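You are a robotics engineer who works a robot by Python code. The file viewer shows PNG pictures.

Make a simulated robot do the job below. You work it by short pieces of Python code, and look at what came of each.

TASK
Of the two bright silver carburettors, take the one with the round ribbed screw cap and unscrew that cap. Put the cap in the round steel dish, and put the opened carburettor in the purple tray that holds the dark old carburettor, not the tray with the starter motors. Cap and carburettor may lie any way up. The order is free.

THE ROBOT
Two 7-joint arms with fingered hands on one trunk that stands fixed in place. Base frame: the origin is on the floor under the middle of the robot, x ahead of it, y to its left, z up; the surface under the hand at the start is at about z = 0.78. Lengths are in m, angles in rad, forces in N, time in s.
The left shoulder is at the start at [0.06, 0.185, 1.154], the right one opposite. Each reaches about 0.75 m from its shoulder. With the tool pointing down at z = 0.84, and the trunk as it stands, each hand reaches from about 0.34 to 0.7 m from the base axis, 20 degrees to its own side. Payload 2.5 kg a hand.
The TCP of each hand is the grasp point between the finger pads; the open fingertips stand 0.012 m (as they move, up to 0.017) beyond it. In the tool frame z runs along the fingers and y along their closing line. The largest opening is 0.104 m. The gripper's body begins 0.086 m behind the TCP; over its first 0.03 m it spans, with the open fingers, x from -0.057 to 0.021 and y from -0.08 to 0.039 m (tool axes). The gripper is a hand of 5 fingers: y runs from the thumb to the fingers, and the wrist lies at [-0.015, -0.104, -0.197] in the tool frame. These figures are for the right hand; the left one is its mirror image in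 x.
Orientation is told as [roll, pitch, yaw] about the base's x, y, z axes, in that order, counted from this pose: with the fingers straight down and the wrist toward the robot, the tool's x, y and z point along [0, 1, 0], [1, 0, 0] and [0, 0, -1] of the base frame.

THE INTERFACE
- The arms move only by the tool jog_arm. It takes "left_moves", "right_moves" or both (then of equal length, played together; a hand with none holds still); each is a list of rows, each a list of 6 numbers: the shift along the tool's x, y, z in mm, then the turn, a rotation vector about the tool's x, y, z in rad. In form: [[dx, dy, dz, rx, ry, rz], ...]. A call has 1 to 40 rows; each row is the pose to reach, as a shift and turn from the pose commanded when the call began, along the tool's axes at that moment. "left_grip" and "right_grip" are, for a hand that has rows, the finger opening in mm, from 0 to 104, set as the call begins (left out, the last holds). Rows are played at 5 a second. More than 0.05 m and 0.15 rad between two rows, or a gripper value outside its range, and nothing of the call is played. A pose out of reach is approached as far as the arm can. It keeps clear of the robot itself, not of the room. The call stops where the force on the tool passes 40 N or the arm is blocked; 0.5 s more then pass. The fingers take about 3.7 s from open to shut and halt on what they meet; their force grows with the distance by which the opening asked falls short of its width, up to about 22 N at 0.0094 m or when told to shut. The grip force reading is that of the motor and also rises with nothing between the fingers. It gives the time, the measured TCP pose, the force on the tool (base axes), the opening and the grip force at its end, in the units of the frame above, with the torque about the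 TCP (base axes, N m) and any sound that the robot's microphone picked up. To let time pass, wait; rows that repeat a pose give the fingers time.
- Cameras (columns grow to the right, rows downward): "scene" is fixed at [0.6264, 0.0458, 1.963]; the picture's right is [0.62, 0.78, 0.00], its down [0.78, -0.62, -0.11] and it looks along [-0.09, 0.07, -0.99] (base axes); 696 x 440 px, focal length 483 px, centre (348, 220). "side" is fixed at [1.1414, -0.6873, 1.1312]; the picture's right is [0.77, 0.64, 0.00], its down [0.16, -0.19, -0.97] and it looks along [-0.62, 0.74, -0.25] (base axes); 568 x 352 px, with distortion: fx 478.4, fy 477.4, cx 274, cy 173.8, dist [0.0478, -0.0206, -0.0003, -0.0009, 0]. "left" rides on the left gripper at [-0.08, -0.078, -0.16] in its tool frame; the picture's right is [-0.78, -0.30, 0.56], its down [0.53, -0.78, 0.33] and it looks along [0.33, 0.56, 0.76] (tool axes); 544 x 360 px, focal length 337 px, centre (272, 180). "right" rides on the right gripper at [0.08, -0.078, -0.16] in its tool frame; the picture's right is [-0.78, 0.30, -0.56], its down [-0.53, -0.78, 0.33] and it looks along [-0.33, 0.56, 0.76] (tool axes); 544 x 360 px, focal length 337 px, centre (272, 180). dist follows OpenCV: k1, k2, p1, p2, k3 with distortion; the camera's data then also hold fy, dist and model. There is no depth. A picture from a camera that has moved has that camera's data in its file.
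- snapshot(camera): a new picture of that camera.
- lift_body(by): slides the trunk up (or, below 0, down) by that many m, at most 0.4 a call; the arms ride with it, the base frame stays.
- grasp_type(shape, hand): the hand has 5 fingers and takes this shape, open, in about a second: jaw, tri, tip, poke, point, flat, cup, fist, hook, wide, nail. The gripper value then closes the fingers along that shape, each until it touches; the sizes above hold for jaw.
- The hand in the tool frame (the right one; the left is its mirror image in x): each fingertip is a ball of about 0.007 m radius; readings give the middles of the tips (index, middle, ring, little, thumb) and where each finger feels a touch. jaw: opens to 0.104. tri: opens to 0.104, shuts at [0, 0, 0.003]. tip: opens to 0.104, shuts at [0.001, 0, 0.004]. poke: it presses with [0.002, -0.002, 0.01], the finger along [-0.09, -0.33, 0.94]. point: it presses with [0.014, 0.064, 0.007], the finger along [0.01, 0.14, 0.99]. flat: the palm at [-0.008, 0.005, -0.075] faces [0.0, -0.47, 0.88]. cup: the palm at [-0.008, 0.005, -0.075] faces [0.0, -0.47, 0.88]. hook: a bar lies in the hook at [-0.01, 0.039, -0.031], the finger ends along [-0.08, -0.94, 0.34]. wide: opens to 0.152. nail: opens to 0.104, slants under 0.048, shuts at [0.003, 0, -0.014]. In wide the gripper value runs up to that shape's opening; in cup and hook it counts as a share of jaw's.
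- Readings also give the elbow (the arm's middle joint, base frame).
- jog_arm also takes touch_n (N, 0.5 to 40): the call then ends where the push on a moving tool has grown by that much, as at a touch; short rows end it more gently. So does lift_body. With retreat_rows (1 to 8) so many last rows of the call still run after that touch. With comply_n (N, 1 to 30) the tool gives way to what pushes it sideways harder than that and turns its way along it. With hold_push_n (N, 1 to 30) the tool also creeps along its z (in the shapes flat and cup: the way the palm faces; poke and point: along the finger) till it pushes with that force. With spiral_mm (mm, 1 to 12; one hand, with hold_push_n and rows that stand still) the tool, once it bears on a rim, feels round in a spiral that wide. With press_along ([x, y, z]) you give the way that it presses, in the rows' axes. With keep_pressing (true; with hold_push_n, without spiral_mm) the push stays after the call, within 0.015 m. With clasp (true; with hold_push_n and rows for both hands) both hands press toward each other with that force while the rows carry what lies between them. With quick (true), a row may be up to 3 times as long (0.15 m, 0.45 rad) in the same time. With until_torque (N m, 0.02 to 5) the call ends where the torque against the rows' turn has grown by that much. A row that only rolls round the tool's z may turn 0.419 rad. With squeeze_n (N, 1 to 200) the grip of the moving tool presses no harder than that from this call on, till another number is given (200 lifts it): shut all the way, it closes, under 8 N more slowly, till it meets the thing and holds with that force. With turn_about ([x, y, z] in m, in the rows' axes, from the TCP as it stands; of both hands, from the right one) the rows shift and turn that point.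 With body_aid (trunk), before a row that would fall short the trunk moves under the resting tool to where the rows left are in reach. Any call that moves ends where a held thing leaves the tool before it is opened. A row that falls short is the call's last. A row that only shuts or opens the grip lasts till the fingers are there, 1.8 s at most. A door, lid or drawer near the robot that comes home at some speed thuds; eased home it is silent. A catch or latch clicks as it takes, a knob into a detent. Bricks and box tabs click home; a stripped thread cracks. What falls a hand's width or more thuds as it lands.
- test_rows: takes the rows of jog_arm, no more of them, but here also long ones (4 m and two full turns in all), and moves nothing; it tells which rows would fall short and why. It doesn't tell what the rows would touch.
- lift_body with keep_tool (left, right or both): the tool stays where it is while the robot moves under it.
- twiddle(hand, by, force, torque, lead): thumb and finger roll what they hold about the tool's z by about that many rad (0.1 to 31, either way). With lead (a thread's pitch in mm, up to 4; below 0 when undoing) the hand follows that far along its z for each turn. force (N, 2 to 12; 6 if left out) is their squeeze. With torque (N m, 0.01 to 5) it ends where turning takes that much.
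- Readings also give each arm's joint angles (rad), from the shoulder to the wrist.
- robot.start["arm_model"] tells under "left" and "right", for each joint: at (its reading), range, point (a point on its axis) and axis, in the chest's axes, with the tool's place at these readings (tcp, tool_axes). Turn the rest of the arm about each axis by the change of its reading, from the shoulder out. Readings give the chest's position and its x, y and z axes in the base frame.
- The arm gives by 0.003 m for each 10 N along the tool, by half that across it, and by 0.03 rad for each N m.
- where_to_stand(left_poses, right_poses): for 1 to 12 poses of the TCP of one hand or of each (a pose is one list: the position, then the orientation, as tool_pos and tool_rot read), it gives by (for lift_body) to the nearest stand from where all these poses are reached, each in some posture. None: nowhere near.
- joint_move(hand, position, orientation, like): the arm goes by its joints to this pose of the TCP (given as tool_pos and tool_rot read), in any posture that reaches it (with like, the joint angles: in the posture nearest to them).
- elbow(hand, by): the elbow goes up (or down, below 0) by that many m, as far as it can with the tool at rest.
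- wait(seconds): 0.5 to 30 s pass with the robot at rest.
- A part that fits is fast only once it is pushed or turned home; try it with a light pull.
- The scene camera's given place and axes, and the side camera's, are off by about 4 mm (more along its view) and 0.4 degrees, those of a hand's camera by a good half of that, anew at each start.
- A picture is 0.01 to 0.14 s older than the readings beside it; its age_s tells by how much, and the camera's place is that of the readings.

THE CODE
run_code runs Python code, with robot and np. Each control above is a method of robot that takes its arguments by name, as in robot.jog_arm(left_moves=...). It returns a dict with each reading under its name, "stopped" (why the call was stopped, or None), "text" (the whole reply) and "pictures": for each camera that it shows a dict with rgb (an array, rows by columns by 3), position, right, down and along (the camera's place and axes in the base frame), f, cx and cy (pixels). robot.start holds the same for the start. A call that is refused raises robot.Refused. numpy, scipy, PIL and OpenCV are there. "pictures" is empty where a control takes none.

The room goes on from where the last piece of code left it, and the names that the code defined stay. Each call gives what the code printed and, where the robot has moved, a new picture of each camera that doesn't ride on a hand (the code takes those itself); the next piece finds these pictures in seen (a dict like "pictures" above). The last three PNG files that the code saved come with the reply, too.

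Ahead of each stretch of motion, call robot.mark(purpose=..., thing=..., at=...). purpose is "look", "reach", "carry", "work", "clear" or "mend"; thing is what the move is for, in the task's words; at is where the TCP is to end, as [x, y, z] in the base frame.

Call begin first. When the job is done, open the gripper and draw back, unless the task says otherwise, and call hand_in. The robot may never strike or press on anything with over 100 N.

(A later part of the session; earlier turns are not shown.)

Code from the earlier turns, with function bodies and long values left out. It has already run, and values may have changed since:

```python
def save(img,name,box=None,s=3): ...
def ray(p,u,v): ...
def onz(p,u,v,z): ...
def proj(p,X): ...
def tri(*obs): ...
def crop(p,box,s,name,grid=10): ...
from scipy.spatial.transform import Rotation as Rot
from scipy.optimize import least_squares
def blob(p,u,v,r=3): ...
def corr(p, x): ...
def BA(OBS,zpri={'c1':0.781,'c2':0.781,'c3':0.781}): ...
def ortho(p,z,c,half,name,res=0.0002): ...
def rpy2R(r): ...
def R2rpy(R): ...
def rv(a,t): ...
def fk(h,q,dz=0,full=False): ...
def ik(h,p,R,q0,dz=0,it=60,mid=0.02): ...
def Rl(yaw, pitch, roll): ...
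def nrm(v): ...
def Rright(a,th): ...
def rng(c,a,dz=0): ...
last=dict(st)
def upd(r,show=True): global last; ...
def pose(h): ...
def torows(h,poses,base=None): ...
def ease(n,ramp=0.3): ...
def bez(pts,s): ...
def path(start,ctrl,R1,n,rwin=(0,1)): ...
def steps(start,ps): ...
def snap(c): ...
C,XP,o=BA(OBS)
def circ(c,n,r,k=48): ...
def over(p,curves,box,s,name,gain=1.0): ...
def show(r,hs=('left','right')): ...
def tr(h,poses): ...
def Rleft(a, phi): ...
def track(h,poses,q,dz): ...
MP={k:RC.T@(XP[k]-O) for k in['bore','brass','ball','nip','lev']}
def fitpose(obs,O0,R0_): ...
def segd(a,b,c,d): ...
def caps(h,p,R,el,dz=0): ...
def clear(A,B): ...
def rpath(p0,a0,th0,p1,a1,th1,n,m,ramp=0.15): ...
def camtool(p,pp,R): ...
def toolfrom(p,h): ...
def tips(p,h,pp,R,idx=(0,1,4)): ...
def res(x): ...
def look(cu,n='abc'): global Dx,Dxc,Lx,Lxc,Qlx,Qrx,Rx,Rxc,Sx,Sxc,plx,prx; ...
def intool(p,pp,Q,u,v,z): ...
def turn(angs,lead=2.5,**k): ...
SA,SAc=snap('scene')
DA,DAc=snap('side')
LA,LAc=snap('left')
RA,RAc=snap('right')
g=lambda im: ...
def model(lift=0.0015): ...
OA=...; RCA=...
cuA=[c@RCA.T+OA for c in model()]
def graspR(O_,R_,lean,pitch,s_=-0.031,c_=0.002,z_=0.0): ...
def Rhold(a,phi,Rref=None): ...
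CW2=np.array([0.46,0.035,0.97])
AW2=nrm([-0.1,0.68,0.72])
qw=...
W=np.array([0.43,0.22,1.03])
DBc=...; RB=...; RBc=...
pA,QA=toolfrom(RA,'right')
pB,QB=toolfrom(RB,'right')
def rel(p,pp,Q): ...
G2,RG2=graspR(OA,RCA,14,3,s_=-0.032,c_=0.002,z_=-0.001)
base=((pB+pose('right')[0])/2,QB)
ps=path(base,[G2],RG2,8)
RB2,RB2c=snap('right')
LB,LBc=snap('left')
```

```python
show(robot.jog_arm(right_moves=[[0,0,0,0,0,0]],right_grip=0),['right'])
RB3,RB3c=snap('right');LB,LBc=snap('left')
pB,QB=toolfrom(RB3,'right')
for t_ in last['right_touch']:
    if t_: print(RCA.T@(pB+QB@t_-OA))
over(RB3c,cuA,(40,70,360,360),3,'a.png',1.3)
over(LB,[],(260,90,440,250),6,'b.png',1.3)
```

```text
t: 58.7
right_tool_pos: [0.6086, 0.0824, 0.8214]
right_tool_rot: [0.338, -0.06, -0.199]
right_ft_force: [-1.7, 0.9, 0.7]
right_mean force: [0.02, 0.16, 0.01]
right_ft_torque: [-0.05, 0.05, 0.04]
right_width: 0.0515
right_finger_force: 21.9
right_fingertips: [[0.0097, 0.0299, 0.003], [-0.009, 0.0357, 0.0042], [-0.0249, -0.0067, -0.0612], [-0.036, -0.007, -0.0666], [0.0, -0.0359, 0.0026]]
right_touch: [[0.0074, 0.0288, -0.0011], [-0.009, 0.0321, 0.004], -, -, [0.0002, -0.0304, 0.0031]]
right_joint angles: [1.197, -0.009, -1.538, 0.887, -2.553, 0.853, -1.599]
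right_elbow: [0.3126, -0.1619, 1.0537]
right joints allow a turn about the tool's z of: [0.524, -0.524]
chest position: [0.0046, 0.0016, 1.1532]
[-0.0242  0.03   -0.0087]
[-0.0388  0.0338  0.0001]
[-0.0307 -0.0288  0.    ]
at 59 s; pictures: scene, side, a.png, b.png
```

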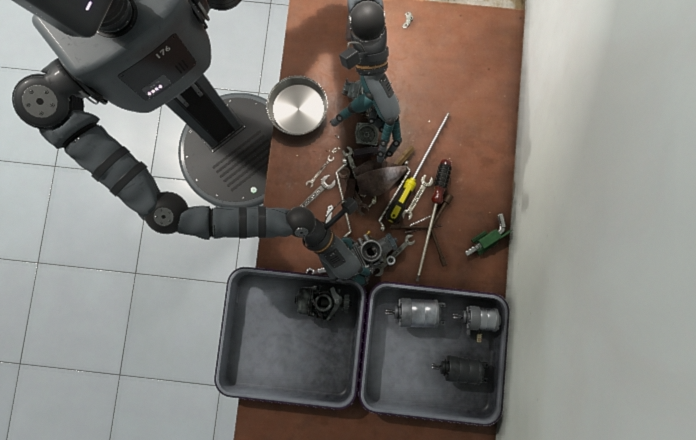

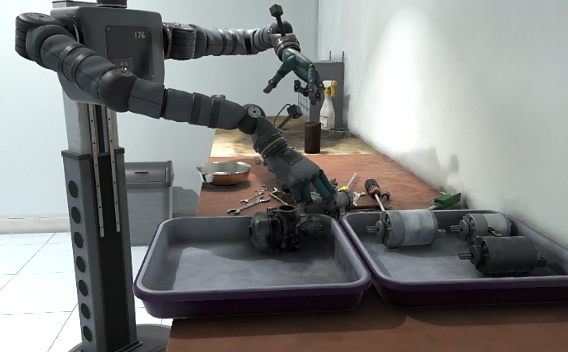

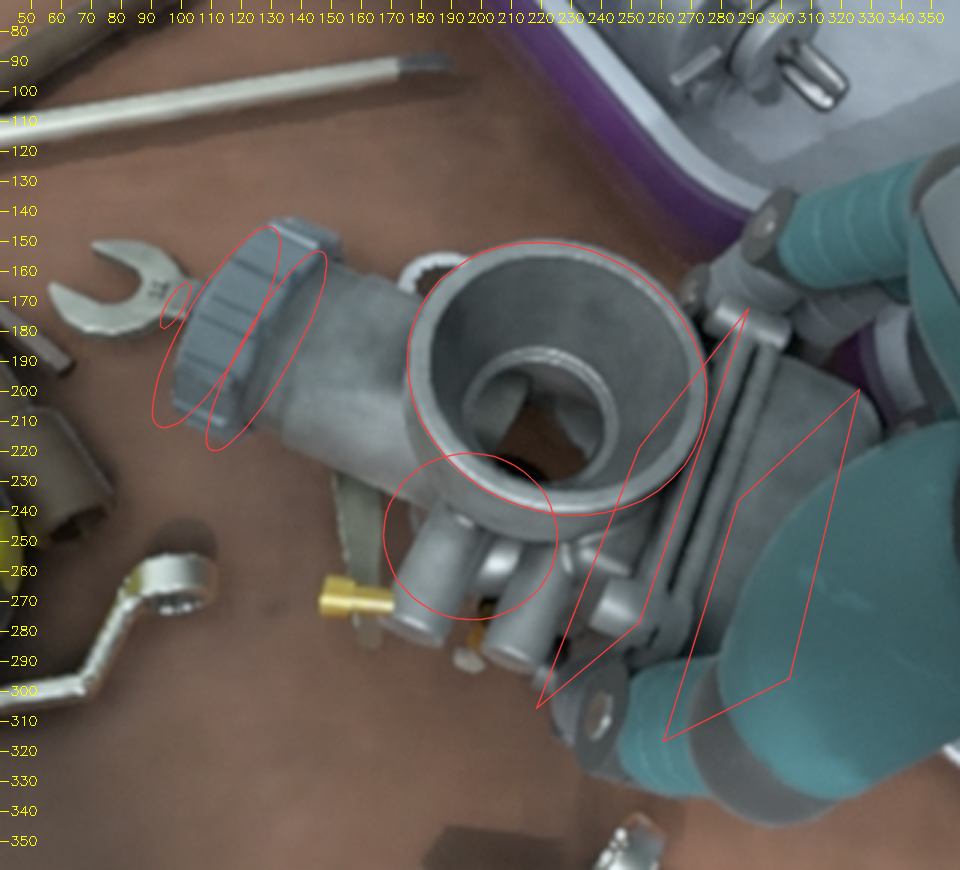

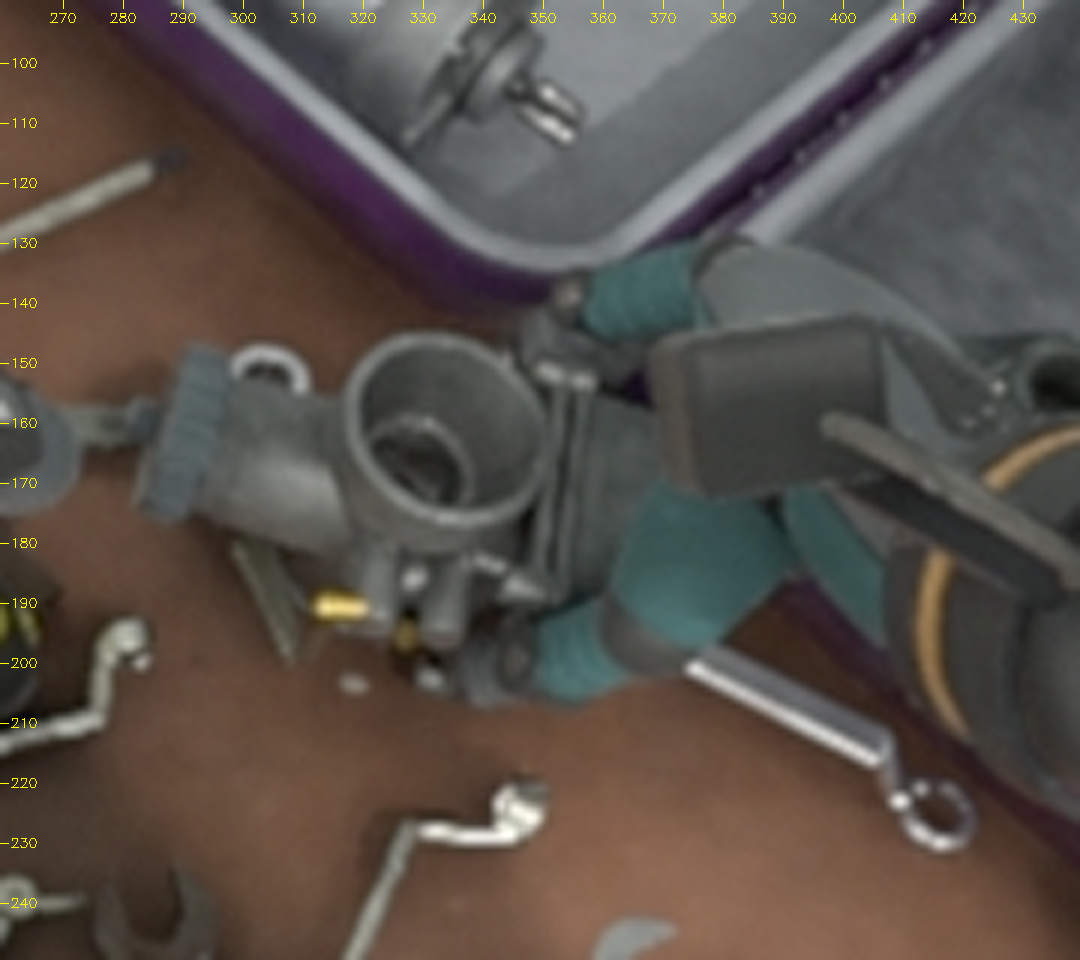

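```python
aT=QB.T@RCA[:,0]; cT=QB.T@(OA+RCA@MP['cap']-pB)
RH=Rhold(AW2,0.15,QB);PH=CW2-RH@cT
robot.mark(purpose='mend',thing='silver carburettor with the ribbed screw cap',at=[float(v) for v in PH])
b0=pose('right')
ps=path(b0,[b0[0]+[-0.003,0,0.032]],b0[1],5)
show(robot.jog_arm(right_moves=torows('right',ps)),['right'])
RB4,RB4c=snap('right');LB,LBc=snap('left')
save(np.hstack([g(RB3['rgb'][90:,60:360]),g(RB4['rgb'][90:,60:360])]),'a.png',None,2)
over(LB,[],(250,70,440,250),6,'b.png',1.3)
```

```text
t: 60.5
right_tool_pos: [0.6057, 0.0811, 0.8535]
right_tool_rot: [0.334, -0.06, -0.2]
right_ft_force: [0.1, 0.8, -4.2]
right_ft_torque: [-0.05, -0.02, -0.02]
right_width: 0.0495
right_finger_force: 22.1
right_fingertips: [[0.0097, 0.0299, 0.003], [-0.009, 0.0357, 0.0042], [-0.0254, -0.0056, -0.065], [-0.0368, -0.0052, -0.0715], [0.0, -0.0359, 0.0026]]
right_touch: [[0.0061, 0.0288, 0.0], [-0.0086, 0.0324, 0.0043], -, -, [-0.0004, -0.0313, 0.0033]]
right_joint angles: [1.257, 0.037, -1.522, 1.012, -2.522, 0.955, -1.592]
right_elbow: [0.3182, -0.1767, 1.0716]
right joints allow a turn about the tool's z of: [0.524, -0.698]
chest position: [0.0047, 0.0025, 1.1533]
at 61 s; pictures: scene, side, a.png, b.png
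```

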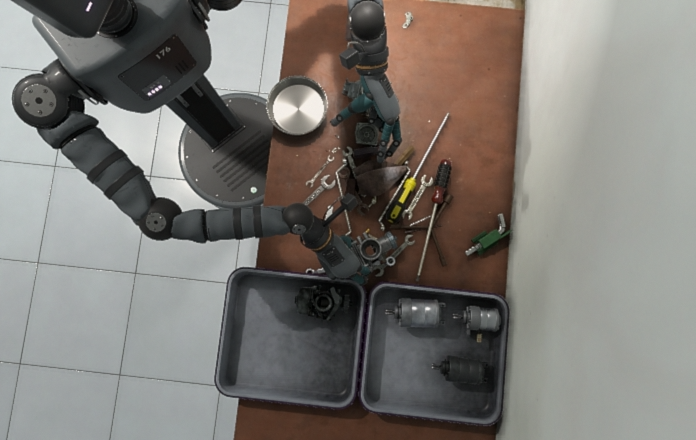

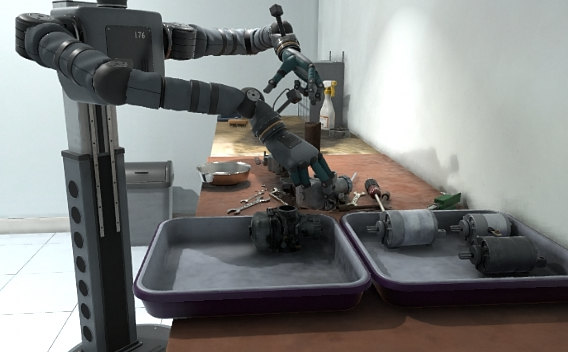

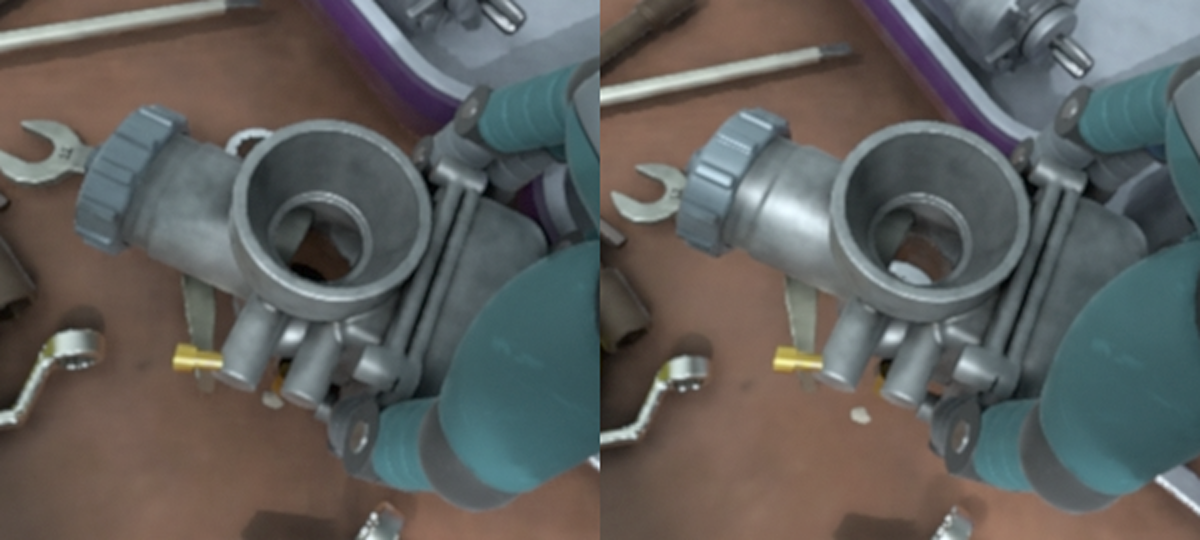

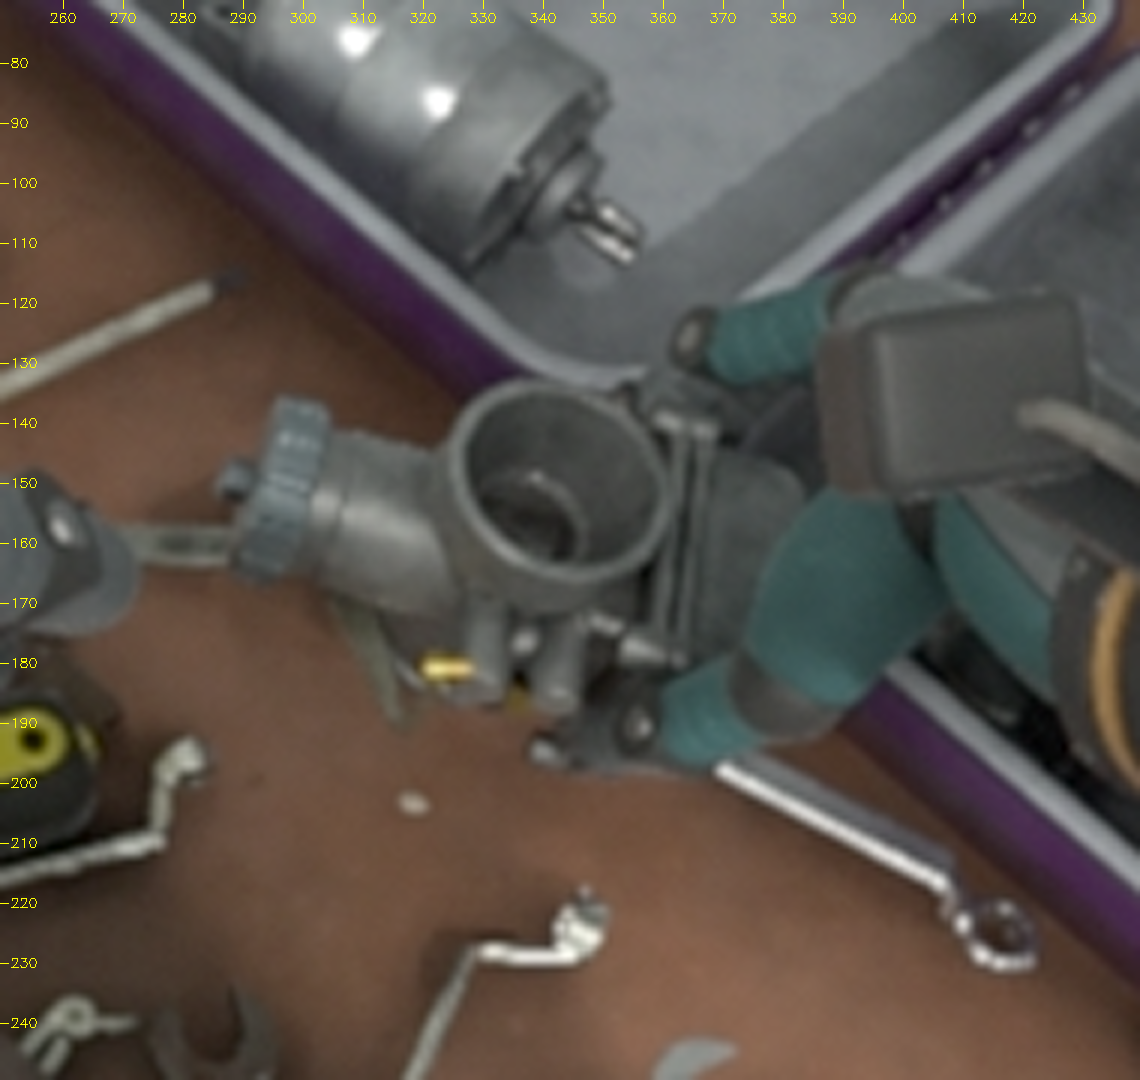

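```python
pB,QB=toolfrom(RB4,'right')
O4,R4=fitpose([(RB4c,'wide',225.5,195.5,1),(RB4c,'brass',147.5,269,1),(RB4c,'cap',127,181,1),(RB4c,'lev',164,284,0.5),(LBc,'wide',343,149.5,.5),(LBc,'brass',320,180.7,.5),(LBc,'nip',287,149.5,.5)],OA+[0,0,0.03],RCA)
aT=QB.T@R4[:,0]; cT=QB.T@(O4+R4@MP['cap']-pB);print(aT,cT)
OT=QB.T@(O4-pB);RT=QB.T@R4
RH=Rhold(nrm(AW2+[0,-0.03,0.03]),-0.15,QB);PH=CW2-RH@cT
b0=pose('right');bl=pose('left')
pr=path(b0,[b0[0]+[-0.02,0,0.05],PH],RH,16)
pl=path(bl,[CW2+0.13*AW2,CW2+0.06*AW2],Rright(AW2,0.2),16)
TR=track('right',pr,last['right_joint angles'],0);TL=track('left',pl,last['left_joint angles'],0)
print(TR[::3].round(2),TL[-1].round(2),PH)
print(min(clear(caps('right',*a,x[8:]),caps('left',*b,y[8:])) for a,b,x,y in zip(pr,pl,TR,TL)))
tw=[(CW2,Rright(AW2,th)) for th in np.arange(0.2,8.3,0.4)]
TT=track('left',tw,TL[-1][:7],0)
print(min(clear(caps('left',*a_,x[8:]),caps('right',PH,RH,TR[-1][8:])) for a_,x in zip(tw,TT)))
t=robot.test_rows(right_moves=torows('right',pr+[(PH,RH)]*len(tw)),left_moves=torows('left',pl+tw));print(t['text'])
if t['text'].startswith('every'):
    robot.mark(purpose='mend',thing='silver carburettor with the ribbed screw cap',at=[float(v) for v in PH])
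    show(robot.jog_arm(right_moves=torows('right',pr),left_moves=torows('left',pl),left_grip=64))
    LC,LCc=snap('left');RCp,RCc=snap('right');DC,DCc=snap('side');SC,SCc=snap('scene')
    pC,QC=toolfrom(RCp,'right');plC,QlC=toolfrom(LC,'left')
    cu=[c@(QC@RT).T+pC+QC@OT for c in model()]
    over(LCc,cu[:4]+tips(LCc,'left',plC,QlC),(230,160,450,360),5,'a.png',1.2)
    over(RCc,cu[:4]+tips(RCc,'left',plC,QlC),(0,50,320,330),4,'b.png',1.3)
    over(SCc,cu[:4],(270,160,370,260),10,'c.png',1.4)
```

```text
res [ 0.2 -0.4  0.1  0.9  0.4  0.7 -0.7 -0.7 -0.4 -1.  -1.  -1.1 -0.8 -1.9]
[0.9651 0.0152 0.2614] [0.078  0.0043 0.0324]
[[ 1.28  0.03 -1.57  0.99 -2.49  0.92 -1.57  0.    0.32 -0.17  1.08]
 [ 1.31  0.23 -1.62  1.31 -2.56  0.87 -1.36  0.    0.32 -0.23  1.08]
 [ 1.19  0.49 -1.54  1.65 -2.79  0.78 -1.2   0.    0.29 -0.29  1.06]
 [ 0.7   0.63 -1.05  1.85 -2.83  0.64 -1.47  0.02  0.22 -0.33  0.99]
 [ 0.34  0.7  -0.74  1.93 -2.77  0.37 -1.7   0.    0.15 -0.35  0.96]
 [ 0.21  0.73 -0.65  1.94 -2.58  0.21 -1.9   0.    0.12 -0.36  0.95]] [ 1.22  1.08 -1.17  2.22 -2.16  0.97 -1.42  0.    0.2   0.41  1.11] [ 0.4626 -0.0273  0.9129]
(np.float64(0.079), 'cam', 'fing')
(np.float64(0.056), 'thumb', 'thumb')
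every row is in reach
left fingertips at the last pose, as now bent (base frame): [[0.448, 0.072, 0.926], [0.43, 0.068, 0.928], [0.432, 0.059, 1.018], [0.421, 0.06, 1.025], [0.478, -0.006, 1.007]]
right fingertips at the last pose, as now bent (base frame): [[0.49, -0.024, 0.927], [0.499, -0.032, 0.913], [0.448, -0.095, 0.915], [0.448, -0.105, 0.906], [0.429, -0.019, 0.902]]
t: 67.3
left_tool_pos: [0.4517, 0.0745, 1.0136]
left_tool_rot: [-0.761, 0.064, 0.212]
left_ft_force: [-0.1, 0.7, 0.5]
left_ft_torque: [-0.02, 0.02, -0.02]
left_width: 0.0638
left_finger_force: 0.0
left_fingertips: [[-0.0083, 0.0391, 0.0042], [0.0088, 0.0387, 0.0046], [0.0243, -0.0073, -0.0553], [0.036, -0.0083, -0.062], [0.0004, -0.0391, 0.0031]]
left_joint angles: [1.297, 1.1, -1.255, 2.246, -2.168, 0.951, -1.377]
left_elbow: [0.1966, 0.4135, 1.1218]
right_tool_pos: [0.4627, -0.0257, 0.9127]
right_tool_rot: [1.149, -0.265, -0.141]
right_ft_force: [0.4, -0.5, -5.1]
right_ft_torque: [-0.04, 0.03, -0.01]
right_width: 0.0491
right_finger_force: 22.4
right_fingertips: [[0.0079, 0.0296, 0.003], [-0.0096, 0.036, 0.0039], [-0.0251, -0.0031, -0.0658], [-0.0368, -0.0052, -0.0715], [0.0, -0.0359, 0.0026]]
right_touch: [[0.0062, 0.0294, 0.0002], [-0.0092, 0.0326, 0.0042], -, -, [-0.0001, -0.031, 0.0029]]
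right_joint angles: [0.222, 0.745, -0.679, 1.958, -2.735, 0.211, -1.731]
right_elbow: [0.1203, -0.3606, 0.9502]
left joints allow a turn about the tool's z of: [0.524, -5.411]
right joints allow a turn about the tool's z of: [6.109, -2.094]
chest position: [0.0035, 0.0005, 1.1525]
at 67 s; pictures: scene, side, a.png, b.png, c.png
```

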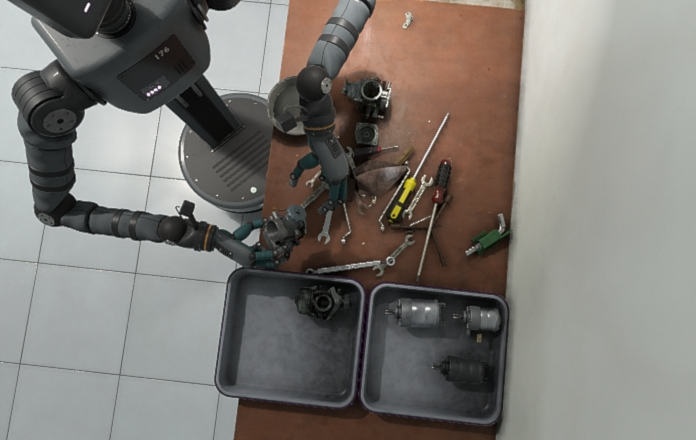

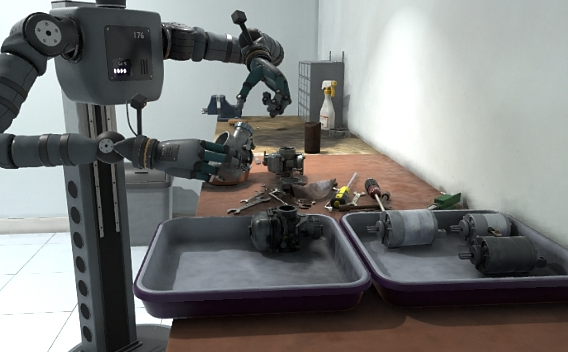

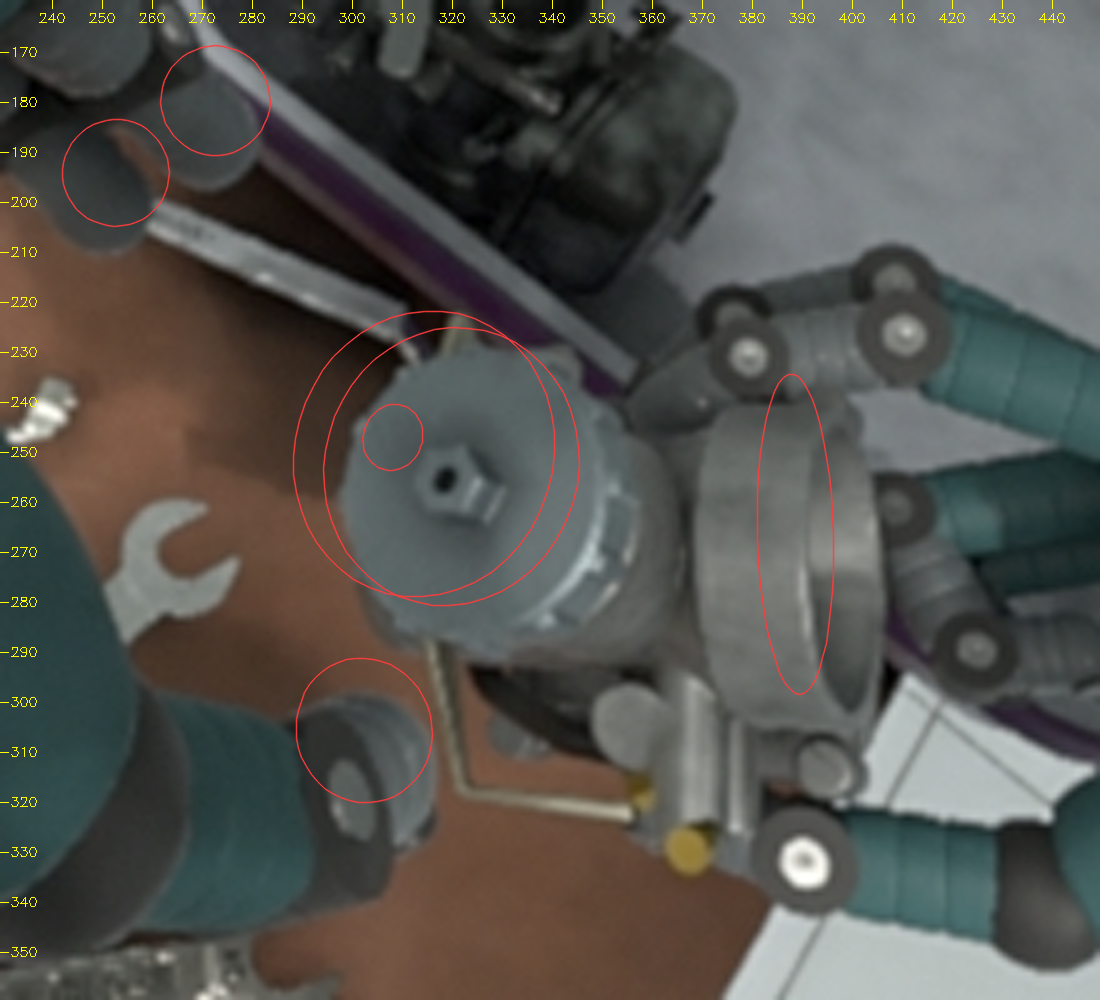

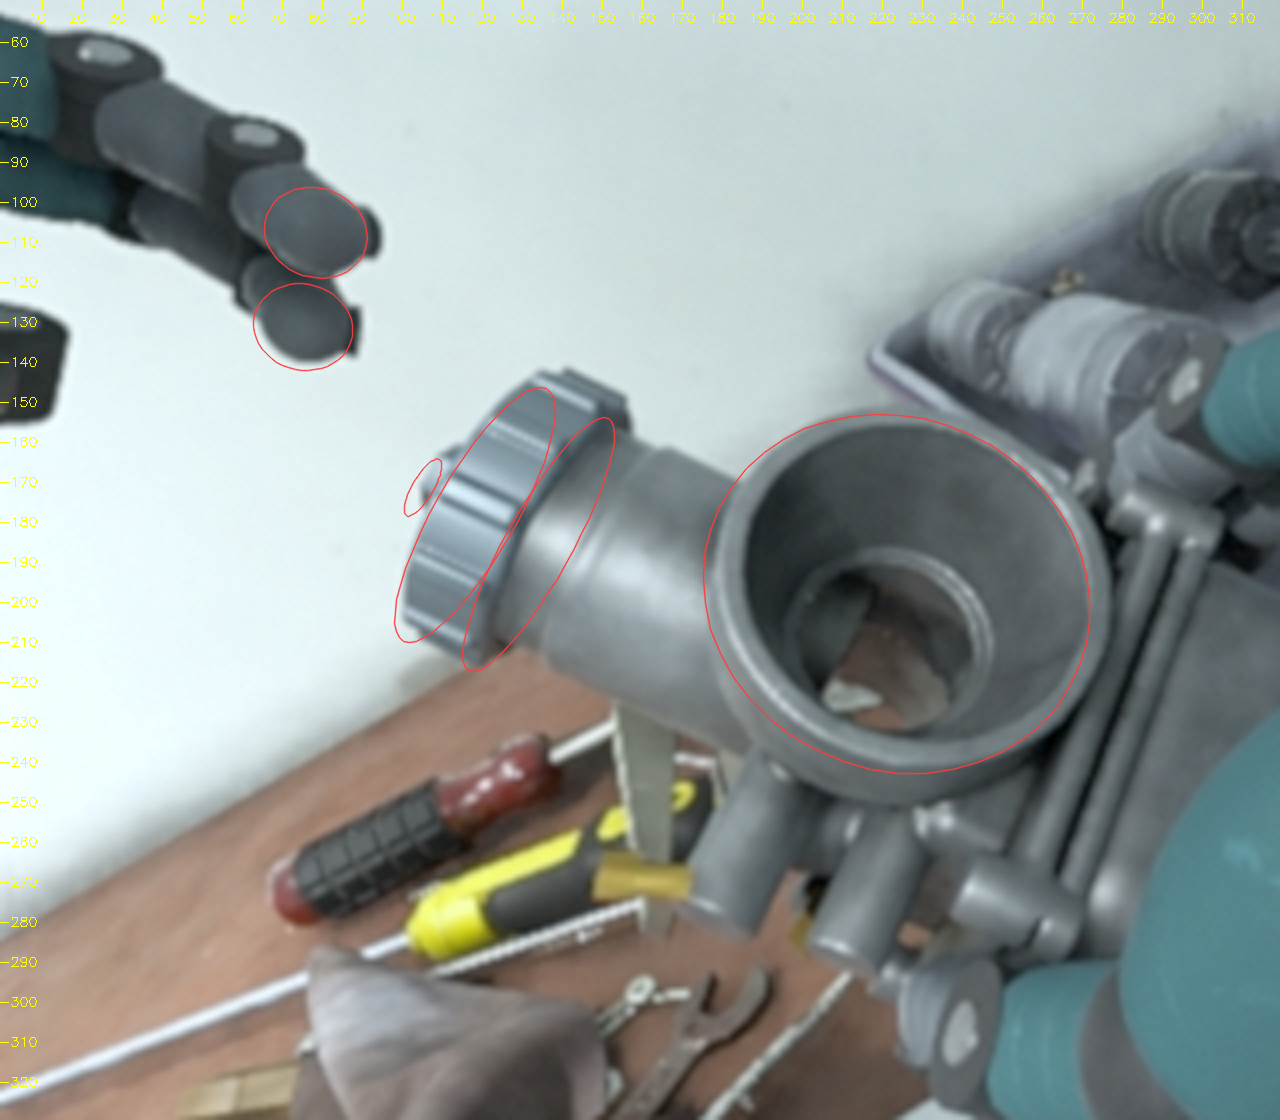

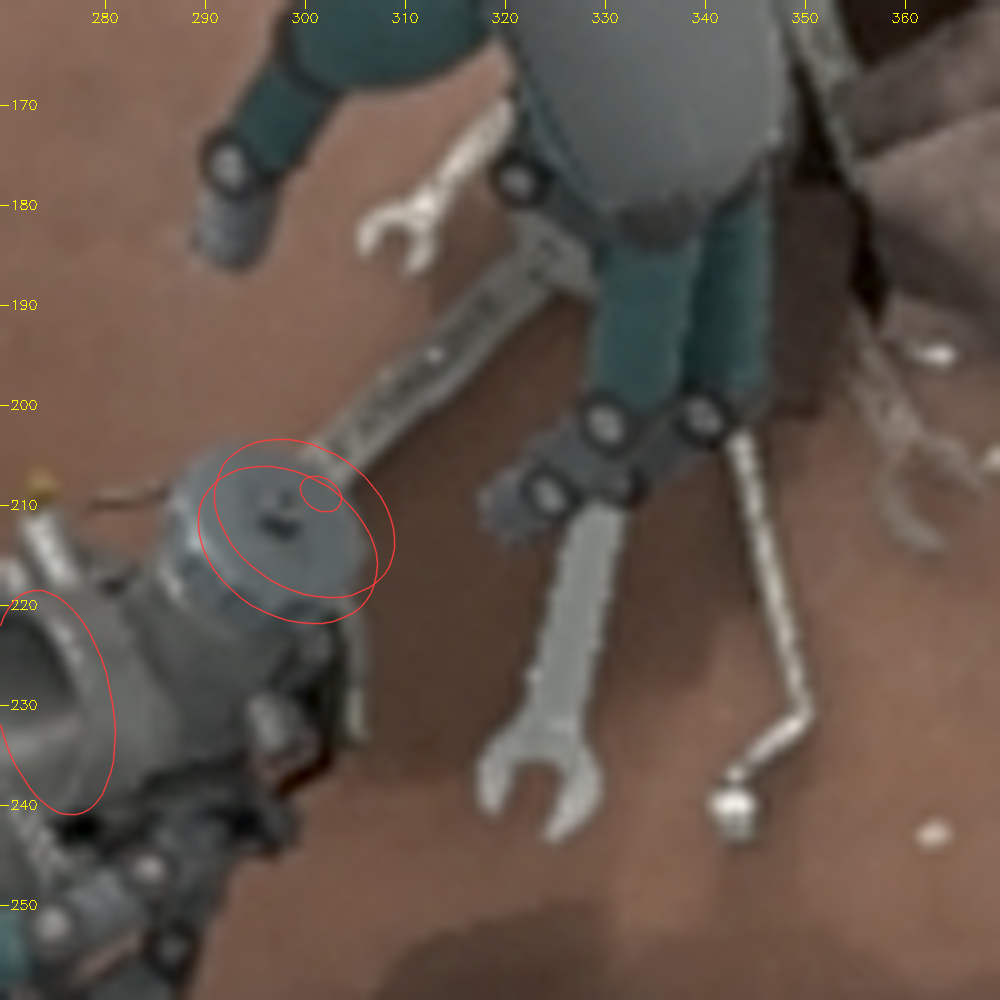

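```python
ob={'L':[('nip',318.7,255.5),('top',324,258.7),('brass',367.3,329.7),('lev',322.7,317.7),('wide',398.5,270.5)],
    'R':[('wide',228,195.7),('brass',149,268.5),('cap',128.5,178.5),('nip',110,169)],
    'S':[('nip',298.3,209.7),('brass',273.5,208.3)]}
tob={'L':[(0,271,187),(1,250.5,199.5),(4,302.5,313.5)],'R':[(0,78,106.5),(1,75.5,129)],'S':[(4,292.7,183),(0,321,210.3)]}
ft=np.array(last['left_fingertips'])
O0=pC+QC@OT;Rq=QC@RT
def cams2(x): return {'L':corr(LC,x[6:12]),'R':corr(RCp,C['right']+x[12:18]),'S':corr(SC,C['scene']+np.r_[0,0,0,x[18:20],0])}
def res(x):
    R=Rot.from_rotvec(x[:3]).as_matrix()@Rq; o=O0+x[3:6]; cams=cams2(x)
    r=[(proj(cams[c],R@MP[k]+o)-[u,v])/(0.6 if c=='S' else 1.0) for c in ob for k,u,v in ob[c]]
    r+=[(proj(cams[c],plC+QlC@ft[i])-[u,v])/(0.6 if c=='S' else 1.2) for c in tob for i,u,v in tob[c]]
    r+=[(x[6:9]-[0,0,-0.006])/0.003,x[9:12]/0.0017,x[12:15]/0.004,x[15:18]/0.0015,x[18:20]/0.002]
    return np.concatenate(r)
s=least_squares(res,np.zeros(20),x_scale=0.01);print(s.fun.round(1),s.x)
OC=O0+s.x[3:6];RCC=Rot.from_rotvec(s.x[:3]).as_matrix()@Rq
cap=OC+RCC@MP['cap']; ax=RCC[:,0]
print(cap,ax,np.degrees(np.arccos(ax@AW2)),'in left tool',QlC.T@(cap-plC),QlC.T@ax)
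C['left_old']=C['left'];C['left']=s.x[6:12].copy();cm=cams2(s.x);RFIX=cm['R']
cu=[c@RCC.T+OC for c in model()]
Lx,Lxc=snap('left');Rx,Rxc=snap('right');q=dict(RFIX);q['rgb']=Rx['rgb']
over(Lxc,cu[:4]+tips(Lxc,'left',plC,QlC),(230,160,450,360),5,'a.png',1.2)
over(q,cu[:4]+tips(q,'left',plC,QlC),(0,50,320,330),4,'b.png',1.3)
print(tr('left',[(cap+0.003*ax,Rright(ax,th)) for th in np.arange(0.2,8.3,0.3)])['text'])
```

```text
[-0.2 -0.3 -0.6 -1.1 -1.4 -0.6  0.8  0.7  0.3  2.1  2.5 -1.3 -0.4  0.1  1.1  1.2 -2.5 -0.5 -0.2  0.1  0.6 -0.6  0.5 -1.5  1.   0.2 -0.2  0.2  0.   0.2 -0.6
  0.8  0.1  0.2 -0.6  0.2  0.2  0.1  0.9 -0.2 -1.1  0.2 -0.5 -0.3 -1.1  1.6  0.1 -1.7 -0.   0.1] [ 0.0131  0.0361  0.0148 -0.0037 -0.006   0.0003  0.0005  0.0003 -0.0032 -0.0003 -0.0019  0.0004 -0.0019 -0.0013 -0.0044  0.0024  0.0002 -0.0026 -0.0001
  0.0001]
[0.4576 0.0316 0.971 ] [-0.0788  0.6416  0.7629] 3.513553314754669 in left tool [-0.0024  0.0003  0.0609] [-0.0598  0.0071 -0.9982]
left hand would fall short: row 12 (row 12: joint 3, 5 at its end (1 is at the shoulder); short by 0.001 m and 0.07 rad; another posture of the arm reaches the last pose; with body_aid the robot looks for a place from which the rows are in reach)
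left fingertips at the last pose, as now bent (base frame): [[0.449, 0.061, 0.944], [0.433, 0.054, 0.947], [0.434, 0.055, 1.024], [0.424, 0.055, 1.032], [0.475, 0.006, 0.993]]
at 67 s; pictures: scene, side, a.png, b.png
```

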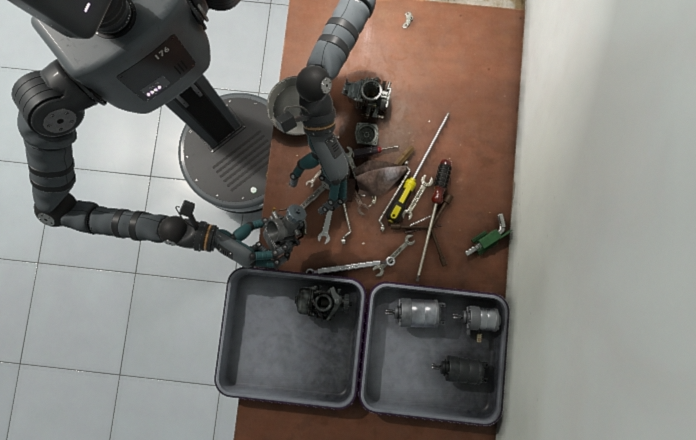

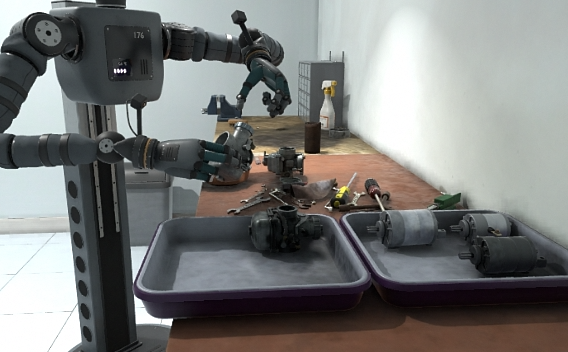

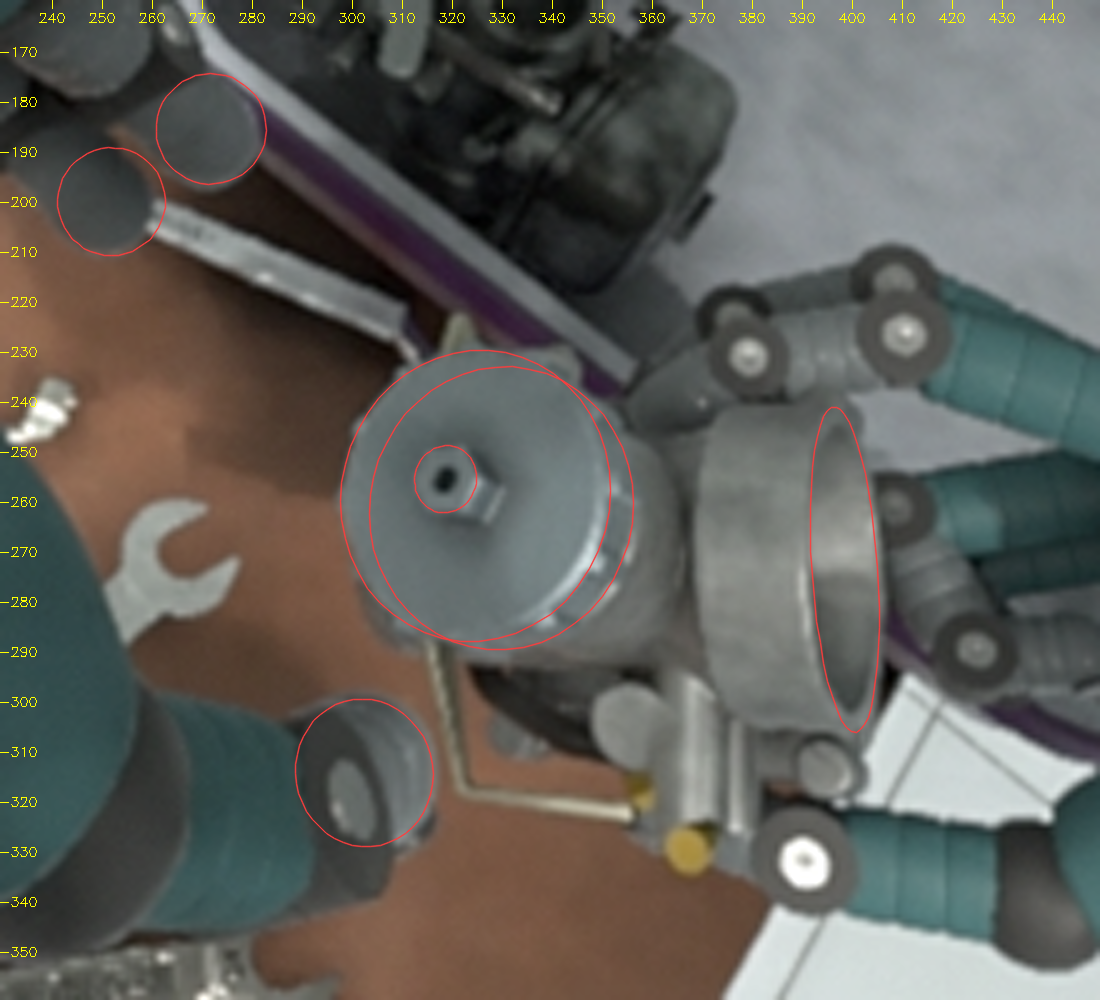

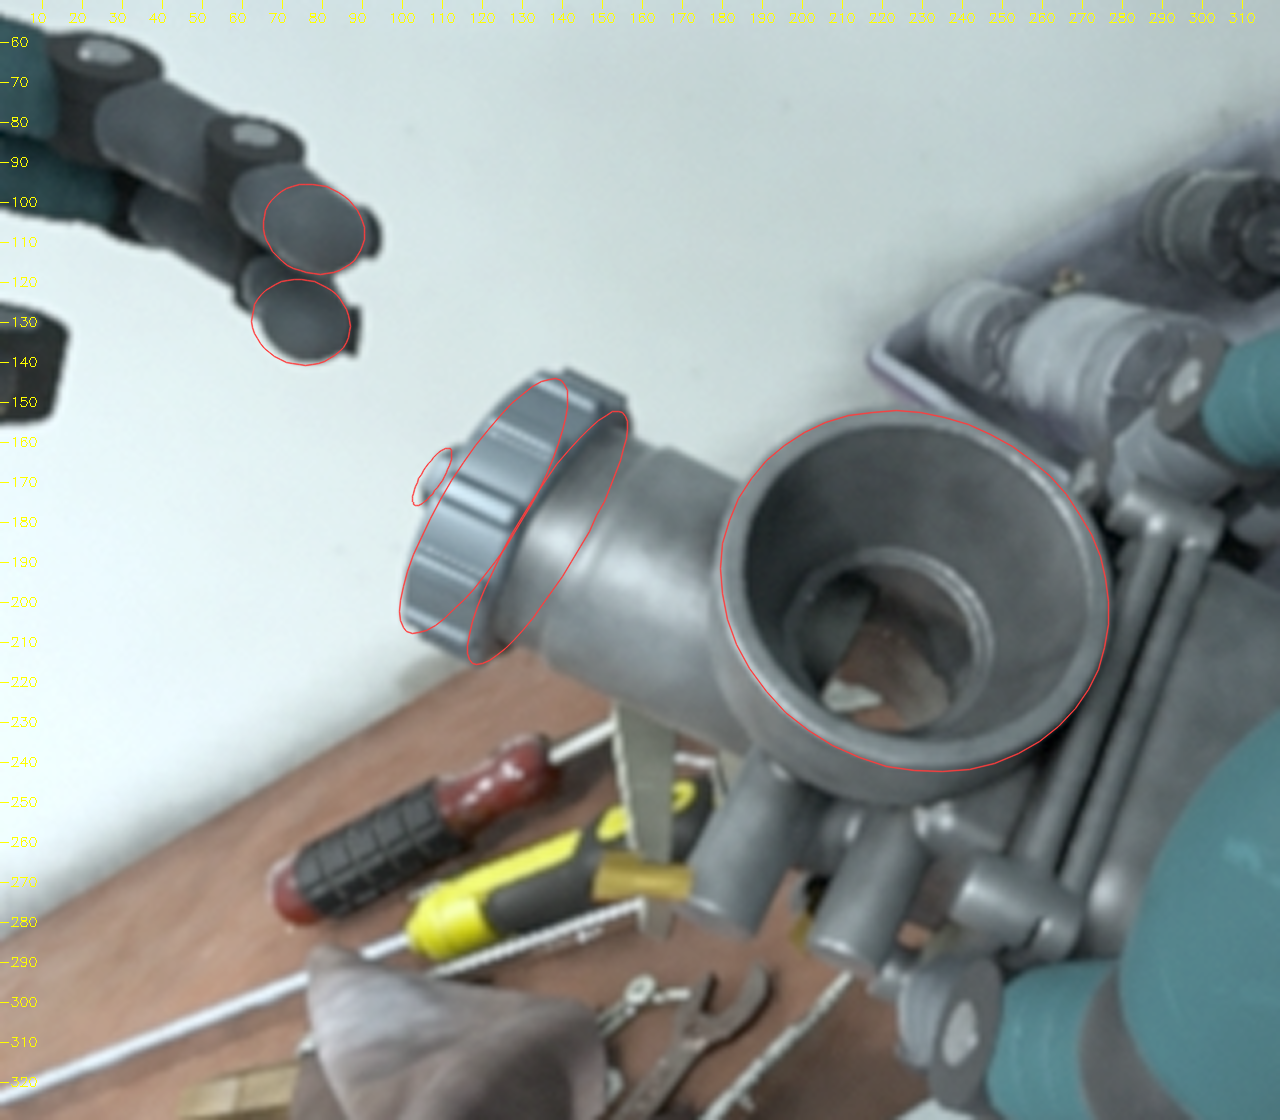

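```python
for c,a in[(cap,ax),(cap,AW2),(cap,(-0.1,0.72,0.68)),(cap,(-0.17,0.7,0.69)),(cap+[-0.005,0.01,-0.003],AW2),(cap+[-0.005,0.015,-0.003],(-0.12,0.71,0.69))]:
    a=nrm(a)
    for stp,hi in[(0.145,5.9),(0.22,8.5)]:
        print(c,a,stp,tr('left',[(c+0.003*a,Rright(a,th)) for th in np.arange(0.2,hi,stp)])['text'].split('left fingertips')[0][:230])
```

```text
[0.4576 0.0316 0.971 ] [-0.0788  0.6416  0.7629] 0.145 left hand would fall short: row 23, 24 (row 23: joint 3, 5 at its end (1 is at the shoulder); short by 0.003 m and 0.157 rad; another posture of the arm reaches the last pose; with body_aid the robot looks for a place from which t
[0.4576 0.0316 0.971 ] [-0.0788  0.6416  0.7629] 0.22 left hand would fall short: row 16 (row 16: joint 3, 5 at its end (1 is at the shoulder); short by 0.002 m and 0.07 rad; another posture of the arm reaches the last pose; with body_aid the robot looks for a place from which the ro
[0.4576 0.0316 0.971 ] [-0.1005  0.6831  0.7233] 0.145 left hand would fall short: row 23 (row 23: joint 3, 5, 7 at its end (1 is at the shoulder); short by 0.002 m and 0.105 rad; another posture of the arm reaches the last pose; with body_aid the robot looks for a place from which th
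[0.4576 0.0316 0.971 ] [-0.1005  0.6831  0.7233] 0.22 every row is in reach

[0.4576 0.0316 0.971 ] [-0.1005  0.7233  0.6831] 0.145 left hand would fall short: row 23 (row 23: joint 3, 5, 7 at its end (1 is at the shoulder); short by 0.002 m and 0.105 rad; another posture of the arm reaches the last pose; with body_aid the robot looks for a place from which th
[0.4576 0.0316 0.971 ] [-0.1005  0.7233  0.6831] 0.22 every row is in reach

[0.4576 0.0316 0.971 ] [-0.1704  0.7018  0.6917] 0.145 left hand would fall short: row 23 (row 23: joint 3, 5, 7 at its end (1 is at the shoulder); short by 0.001 m and 0.122 rad; another posture of the arm reaches the last pose; with body_aid the robot looks for a place from which th
[0.4576 0.0316 0.971 ] [-0.1704  0.7018  0.6917] 0.22 every row is in reach

[0.4526 0.0416 0.968 ] [-0.1005  0.6831  0.7233] 0.145 left hand would fall short: row 23 (row 23: joint 3, 5, 7 at its end (1 is at the shoulder); short by 0.002 m and 0.157 rad; another posture of the arm reaches the last pose; with body_aid the robot looks for a place from which th
[0.4526 0.0416 0.968 ] [-0.1005  0.6831  0.7233] 0.22 left hand would fall short: row 16 (row 16: joint 3, 5 at its end (1 is at the shoulder); short by 0.001 m and 0.052 rad; another posture of the arm reaches the last pose; with body_aid the robot looks for a place from which the r
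[0.4526 0.0466 0.968 ] [-0.1203  0.7119  0.6919] 0.145 left hand would fall short: row 23 (row 23: joint 3, 5, 7 at its end (1 is at the shoulder); short by 0.001 m and 0.14 rad; another posture of the arm reaches the last pose; with body_aid the robot looks for a place from which the
[0.4526 0.0466 0.968 ] [-0.1203  0.7119  0.6919] 0.22 every row is in reach
at 67 s; pictures: scene, side
```

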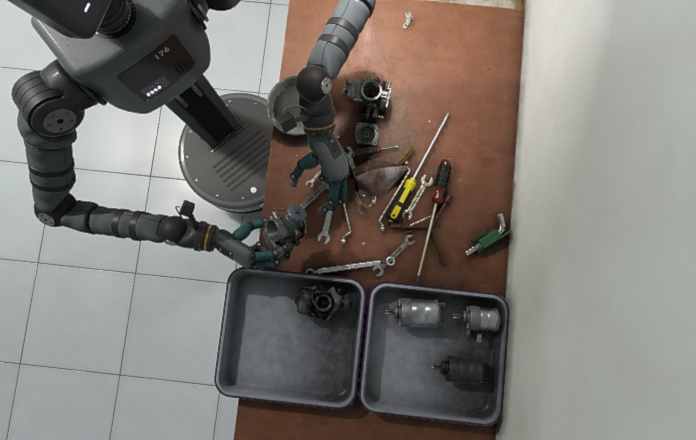

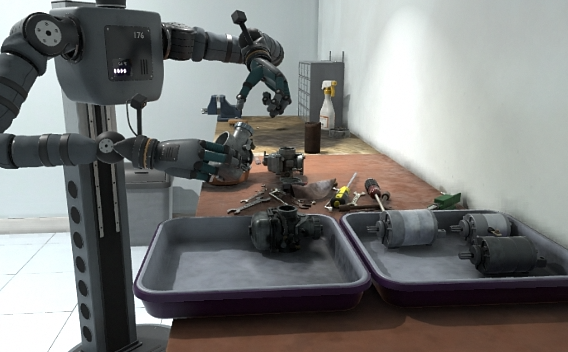

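```python
TH=0.2
PGl=cap+0.0035*ax
robot.mark(purpose='reach',thing='round ribbed screw cap',at=[float(v) for v in PGl])
base=(plC,QlC)
ps=path(base,[PGl+0.03*ax,PGl],Rright(ax,TH),7,(0,0.6))
show(robot.jog_arm(left_moves=torows('left',ps,base)),['left','right_ft','right_touch'])
def look(cu):
    global Lx,Lxc,Rx,Rxc,prx,Qrx,plx,Qlx
    Lx,Lxc=snap('left');Rx,Rxc=snap('right')
    prx,Qrx=toolfrom(Rx,'right');plx,Qlx=toolfrom(Lx,'left')
    q=dict(RFIX);q['rgb']=Rx['rgb']
    over(Lxc,cu+tips(Lxc,'left',plx,Qlx),(200,150,400,345),5,'a.png',1.2)
    over(q,cu+tips(q,'left',plx,Qlx),(40,90,320,330),4,'b.png',1.3)
look(cu[:4])
print(Qlx.T@(cap-plx),Qlx.T@ax)
print(robot.test_rows(left_moves=[[0,0,0,0,0,-float(a)] for a in np.arange(0.2,8.01,0.2)])['text'])
```

```text
t: 69.9
left_tool_pos: [0.4582, 0.0335, 0.9727]
left_tool_rot: [-0.703, 0.069, 0.205]
left_ft_force: [0.3, 0.1, 0.0]
left_ft_torque: [0.0, 0.04, -0.02]
left_width: 0.0638
left_finger_force: 0.0
left_fingertips: [[-0.0083, 0.0391, 0.0042], [0.0088, 0.0387, 0.0046], [0.0243, -0.0073, -0.0553], [0.036, -0.0083, -0.062], [0.0004, -0.0391, 0.0031]]
left_joint angles: [1.239, 0.904, -1.318, 2.183, -2.354, 1.035, -1.29]
left_elbow: [0.2331, 0.3859, 1.0978]
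right_ft_force: [0.4, 0.1, -4.8]
right_ft_torque: [-0.02, -0.01, 0.0]
right_touch: [[0.0056, 0.0293, -0.0004], [-0.0092, 0.0322, 0.0041], -, -, [-0.0007, -0.0312, 0.0035]]
left joints allow a turn about the tool's z of: [0.873, -5.236]
chest position: [0.0036, 0.0002, 1.1525]
[-0.0009 -0.0025  0.0031] [-0.0028 -0.0013 -1.    ]
Traceback (most recent call last):
  File "code43", line 17, in <module>
    print(robot.test_rows(left_moves=[[0,0,0,0,0,-float(a)] for a in np.arange(0.2,8.01,0.2)])['text'])
          ~~~~~~~~~~~~~~~^^^^^^^^^^^^^^^^^^^^^^^^^^^^^^^^^^^^^^^^^^^^^^^^^^^^^^^^^^^^^^^^^^^^^
Refused: -7.000000000000001 is not a number from -6.98132 to 6.98132
at 70 s; pictures: scene, side, a.png, b.png
```

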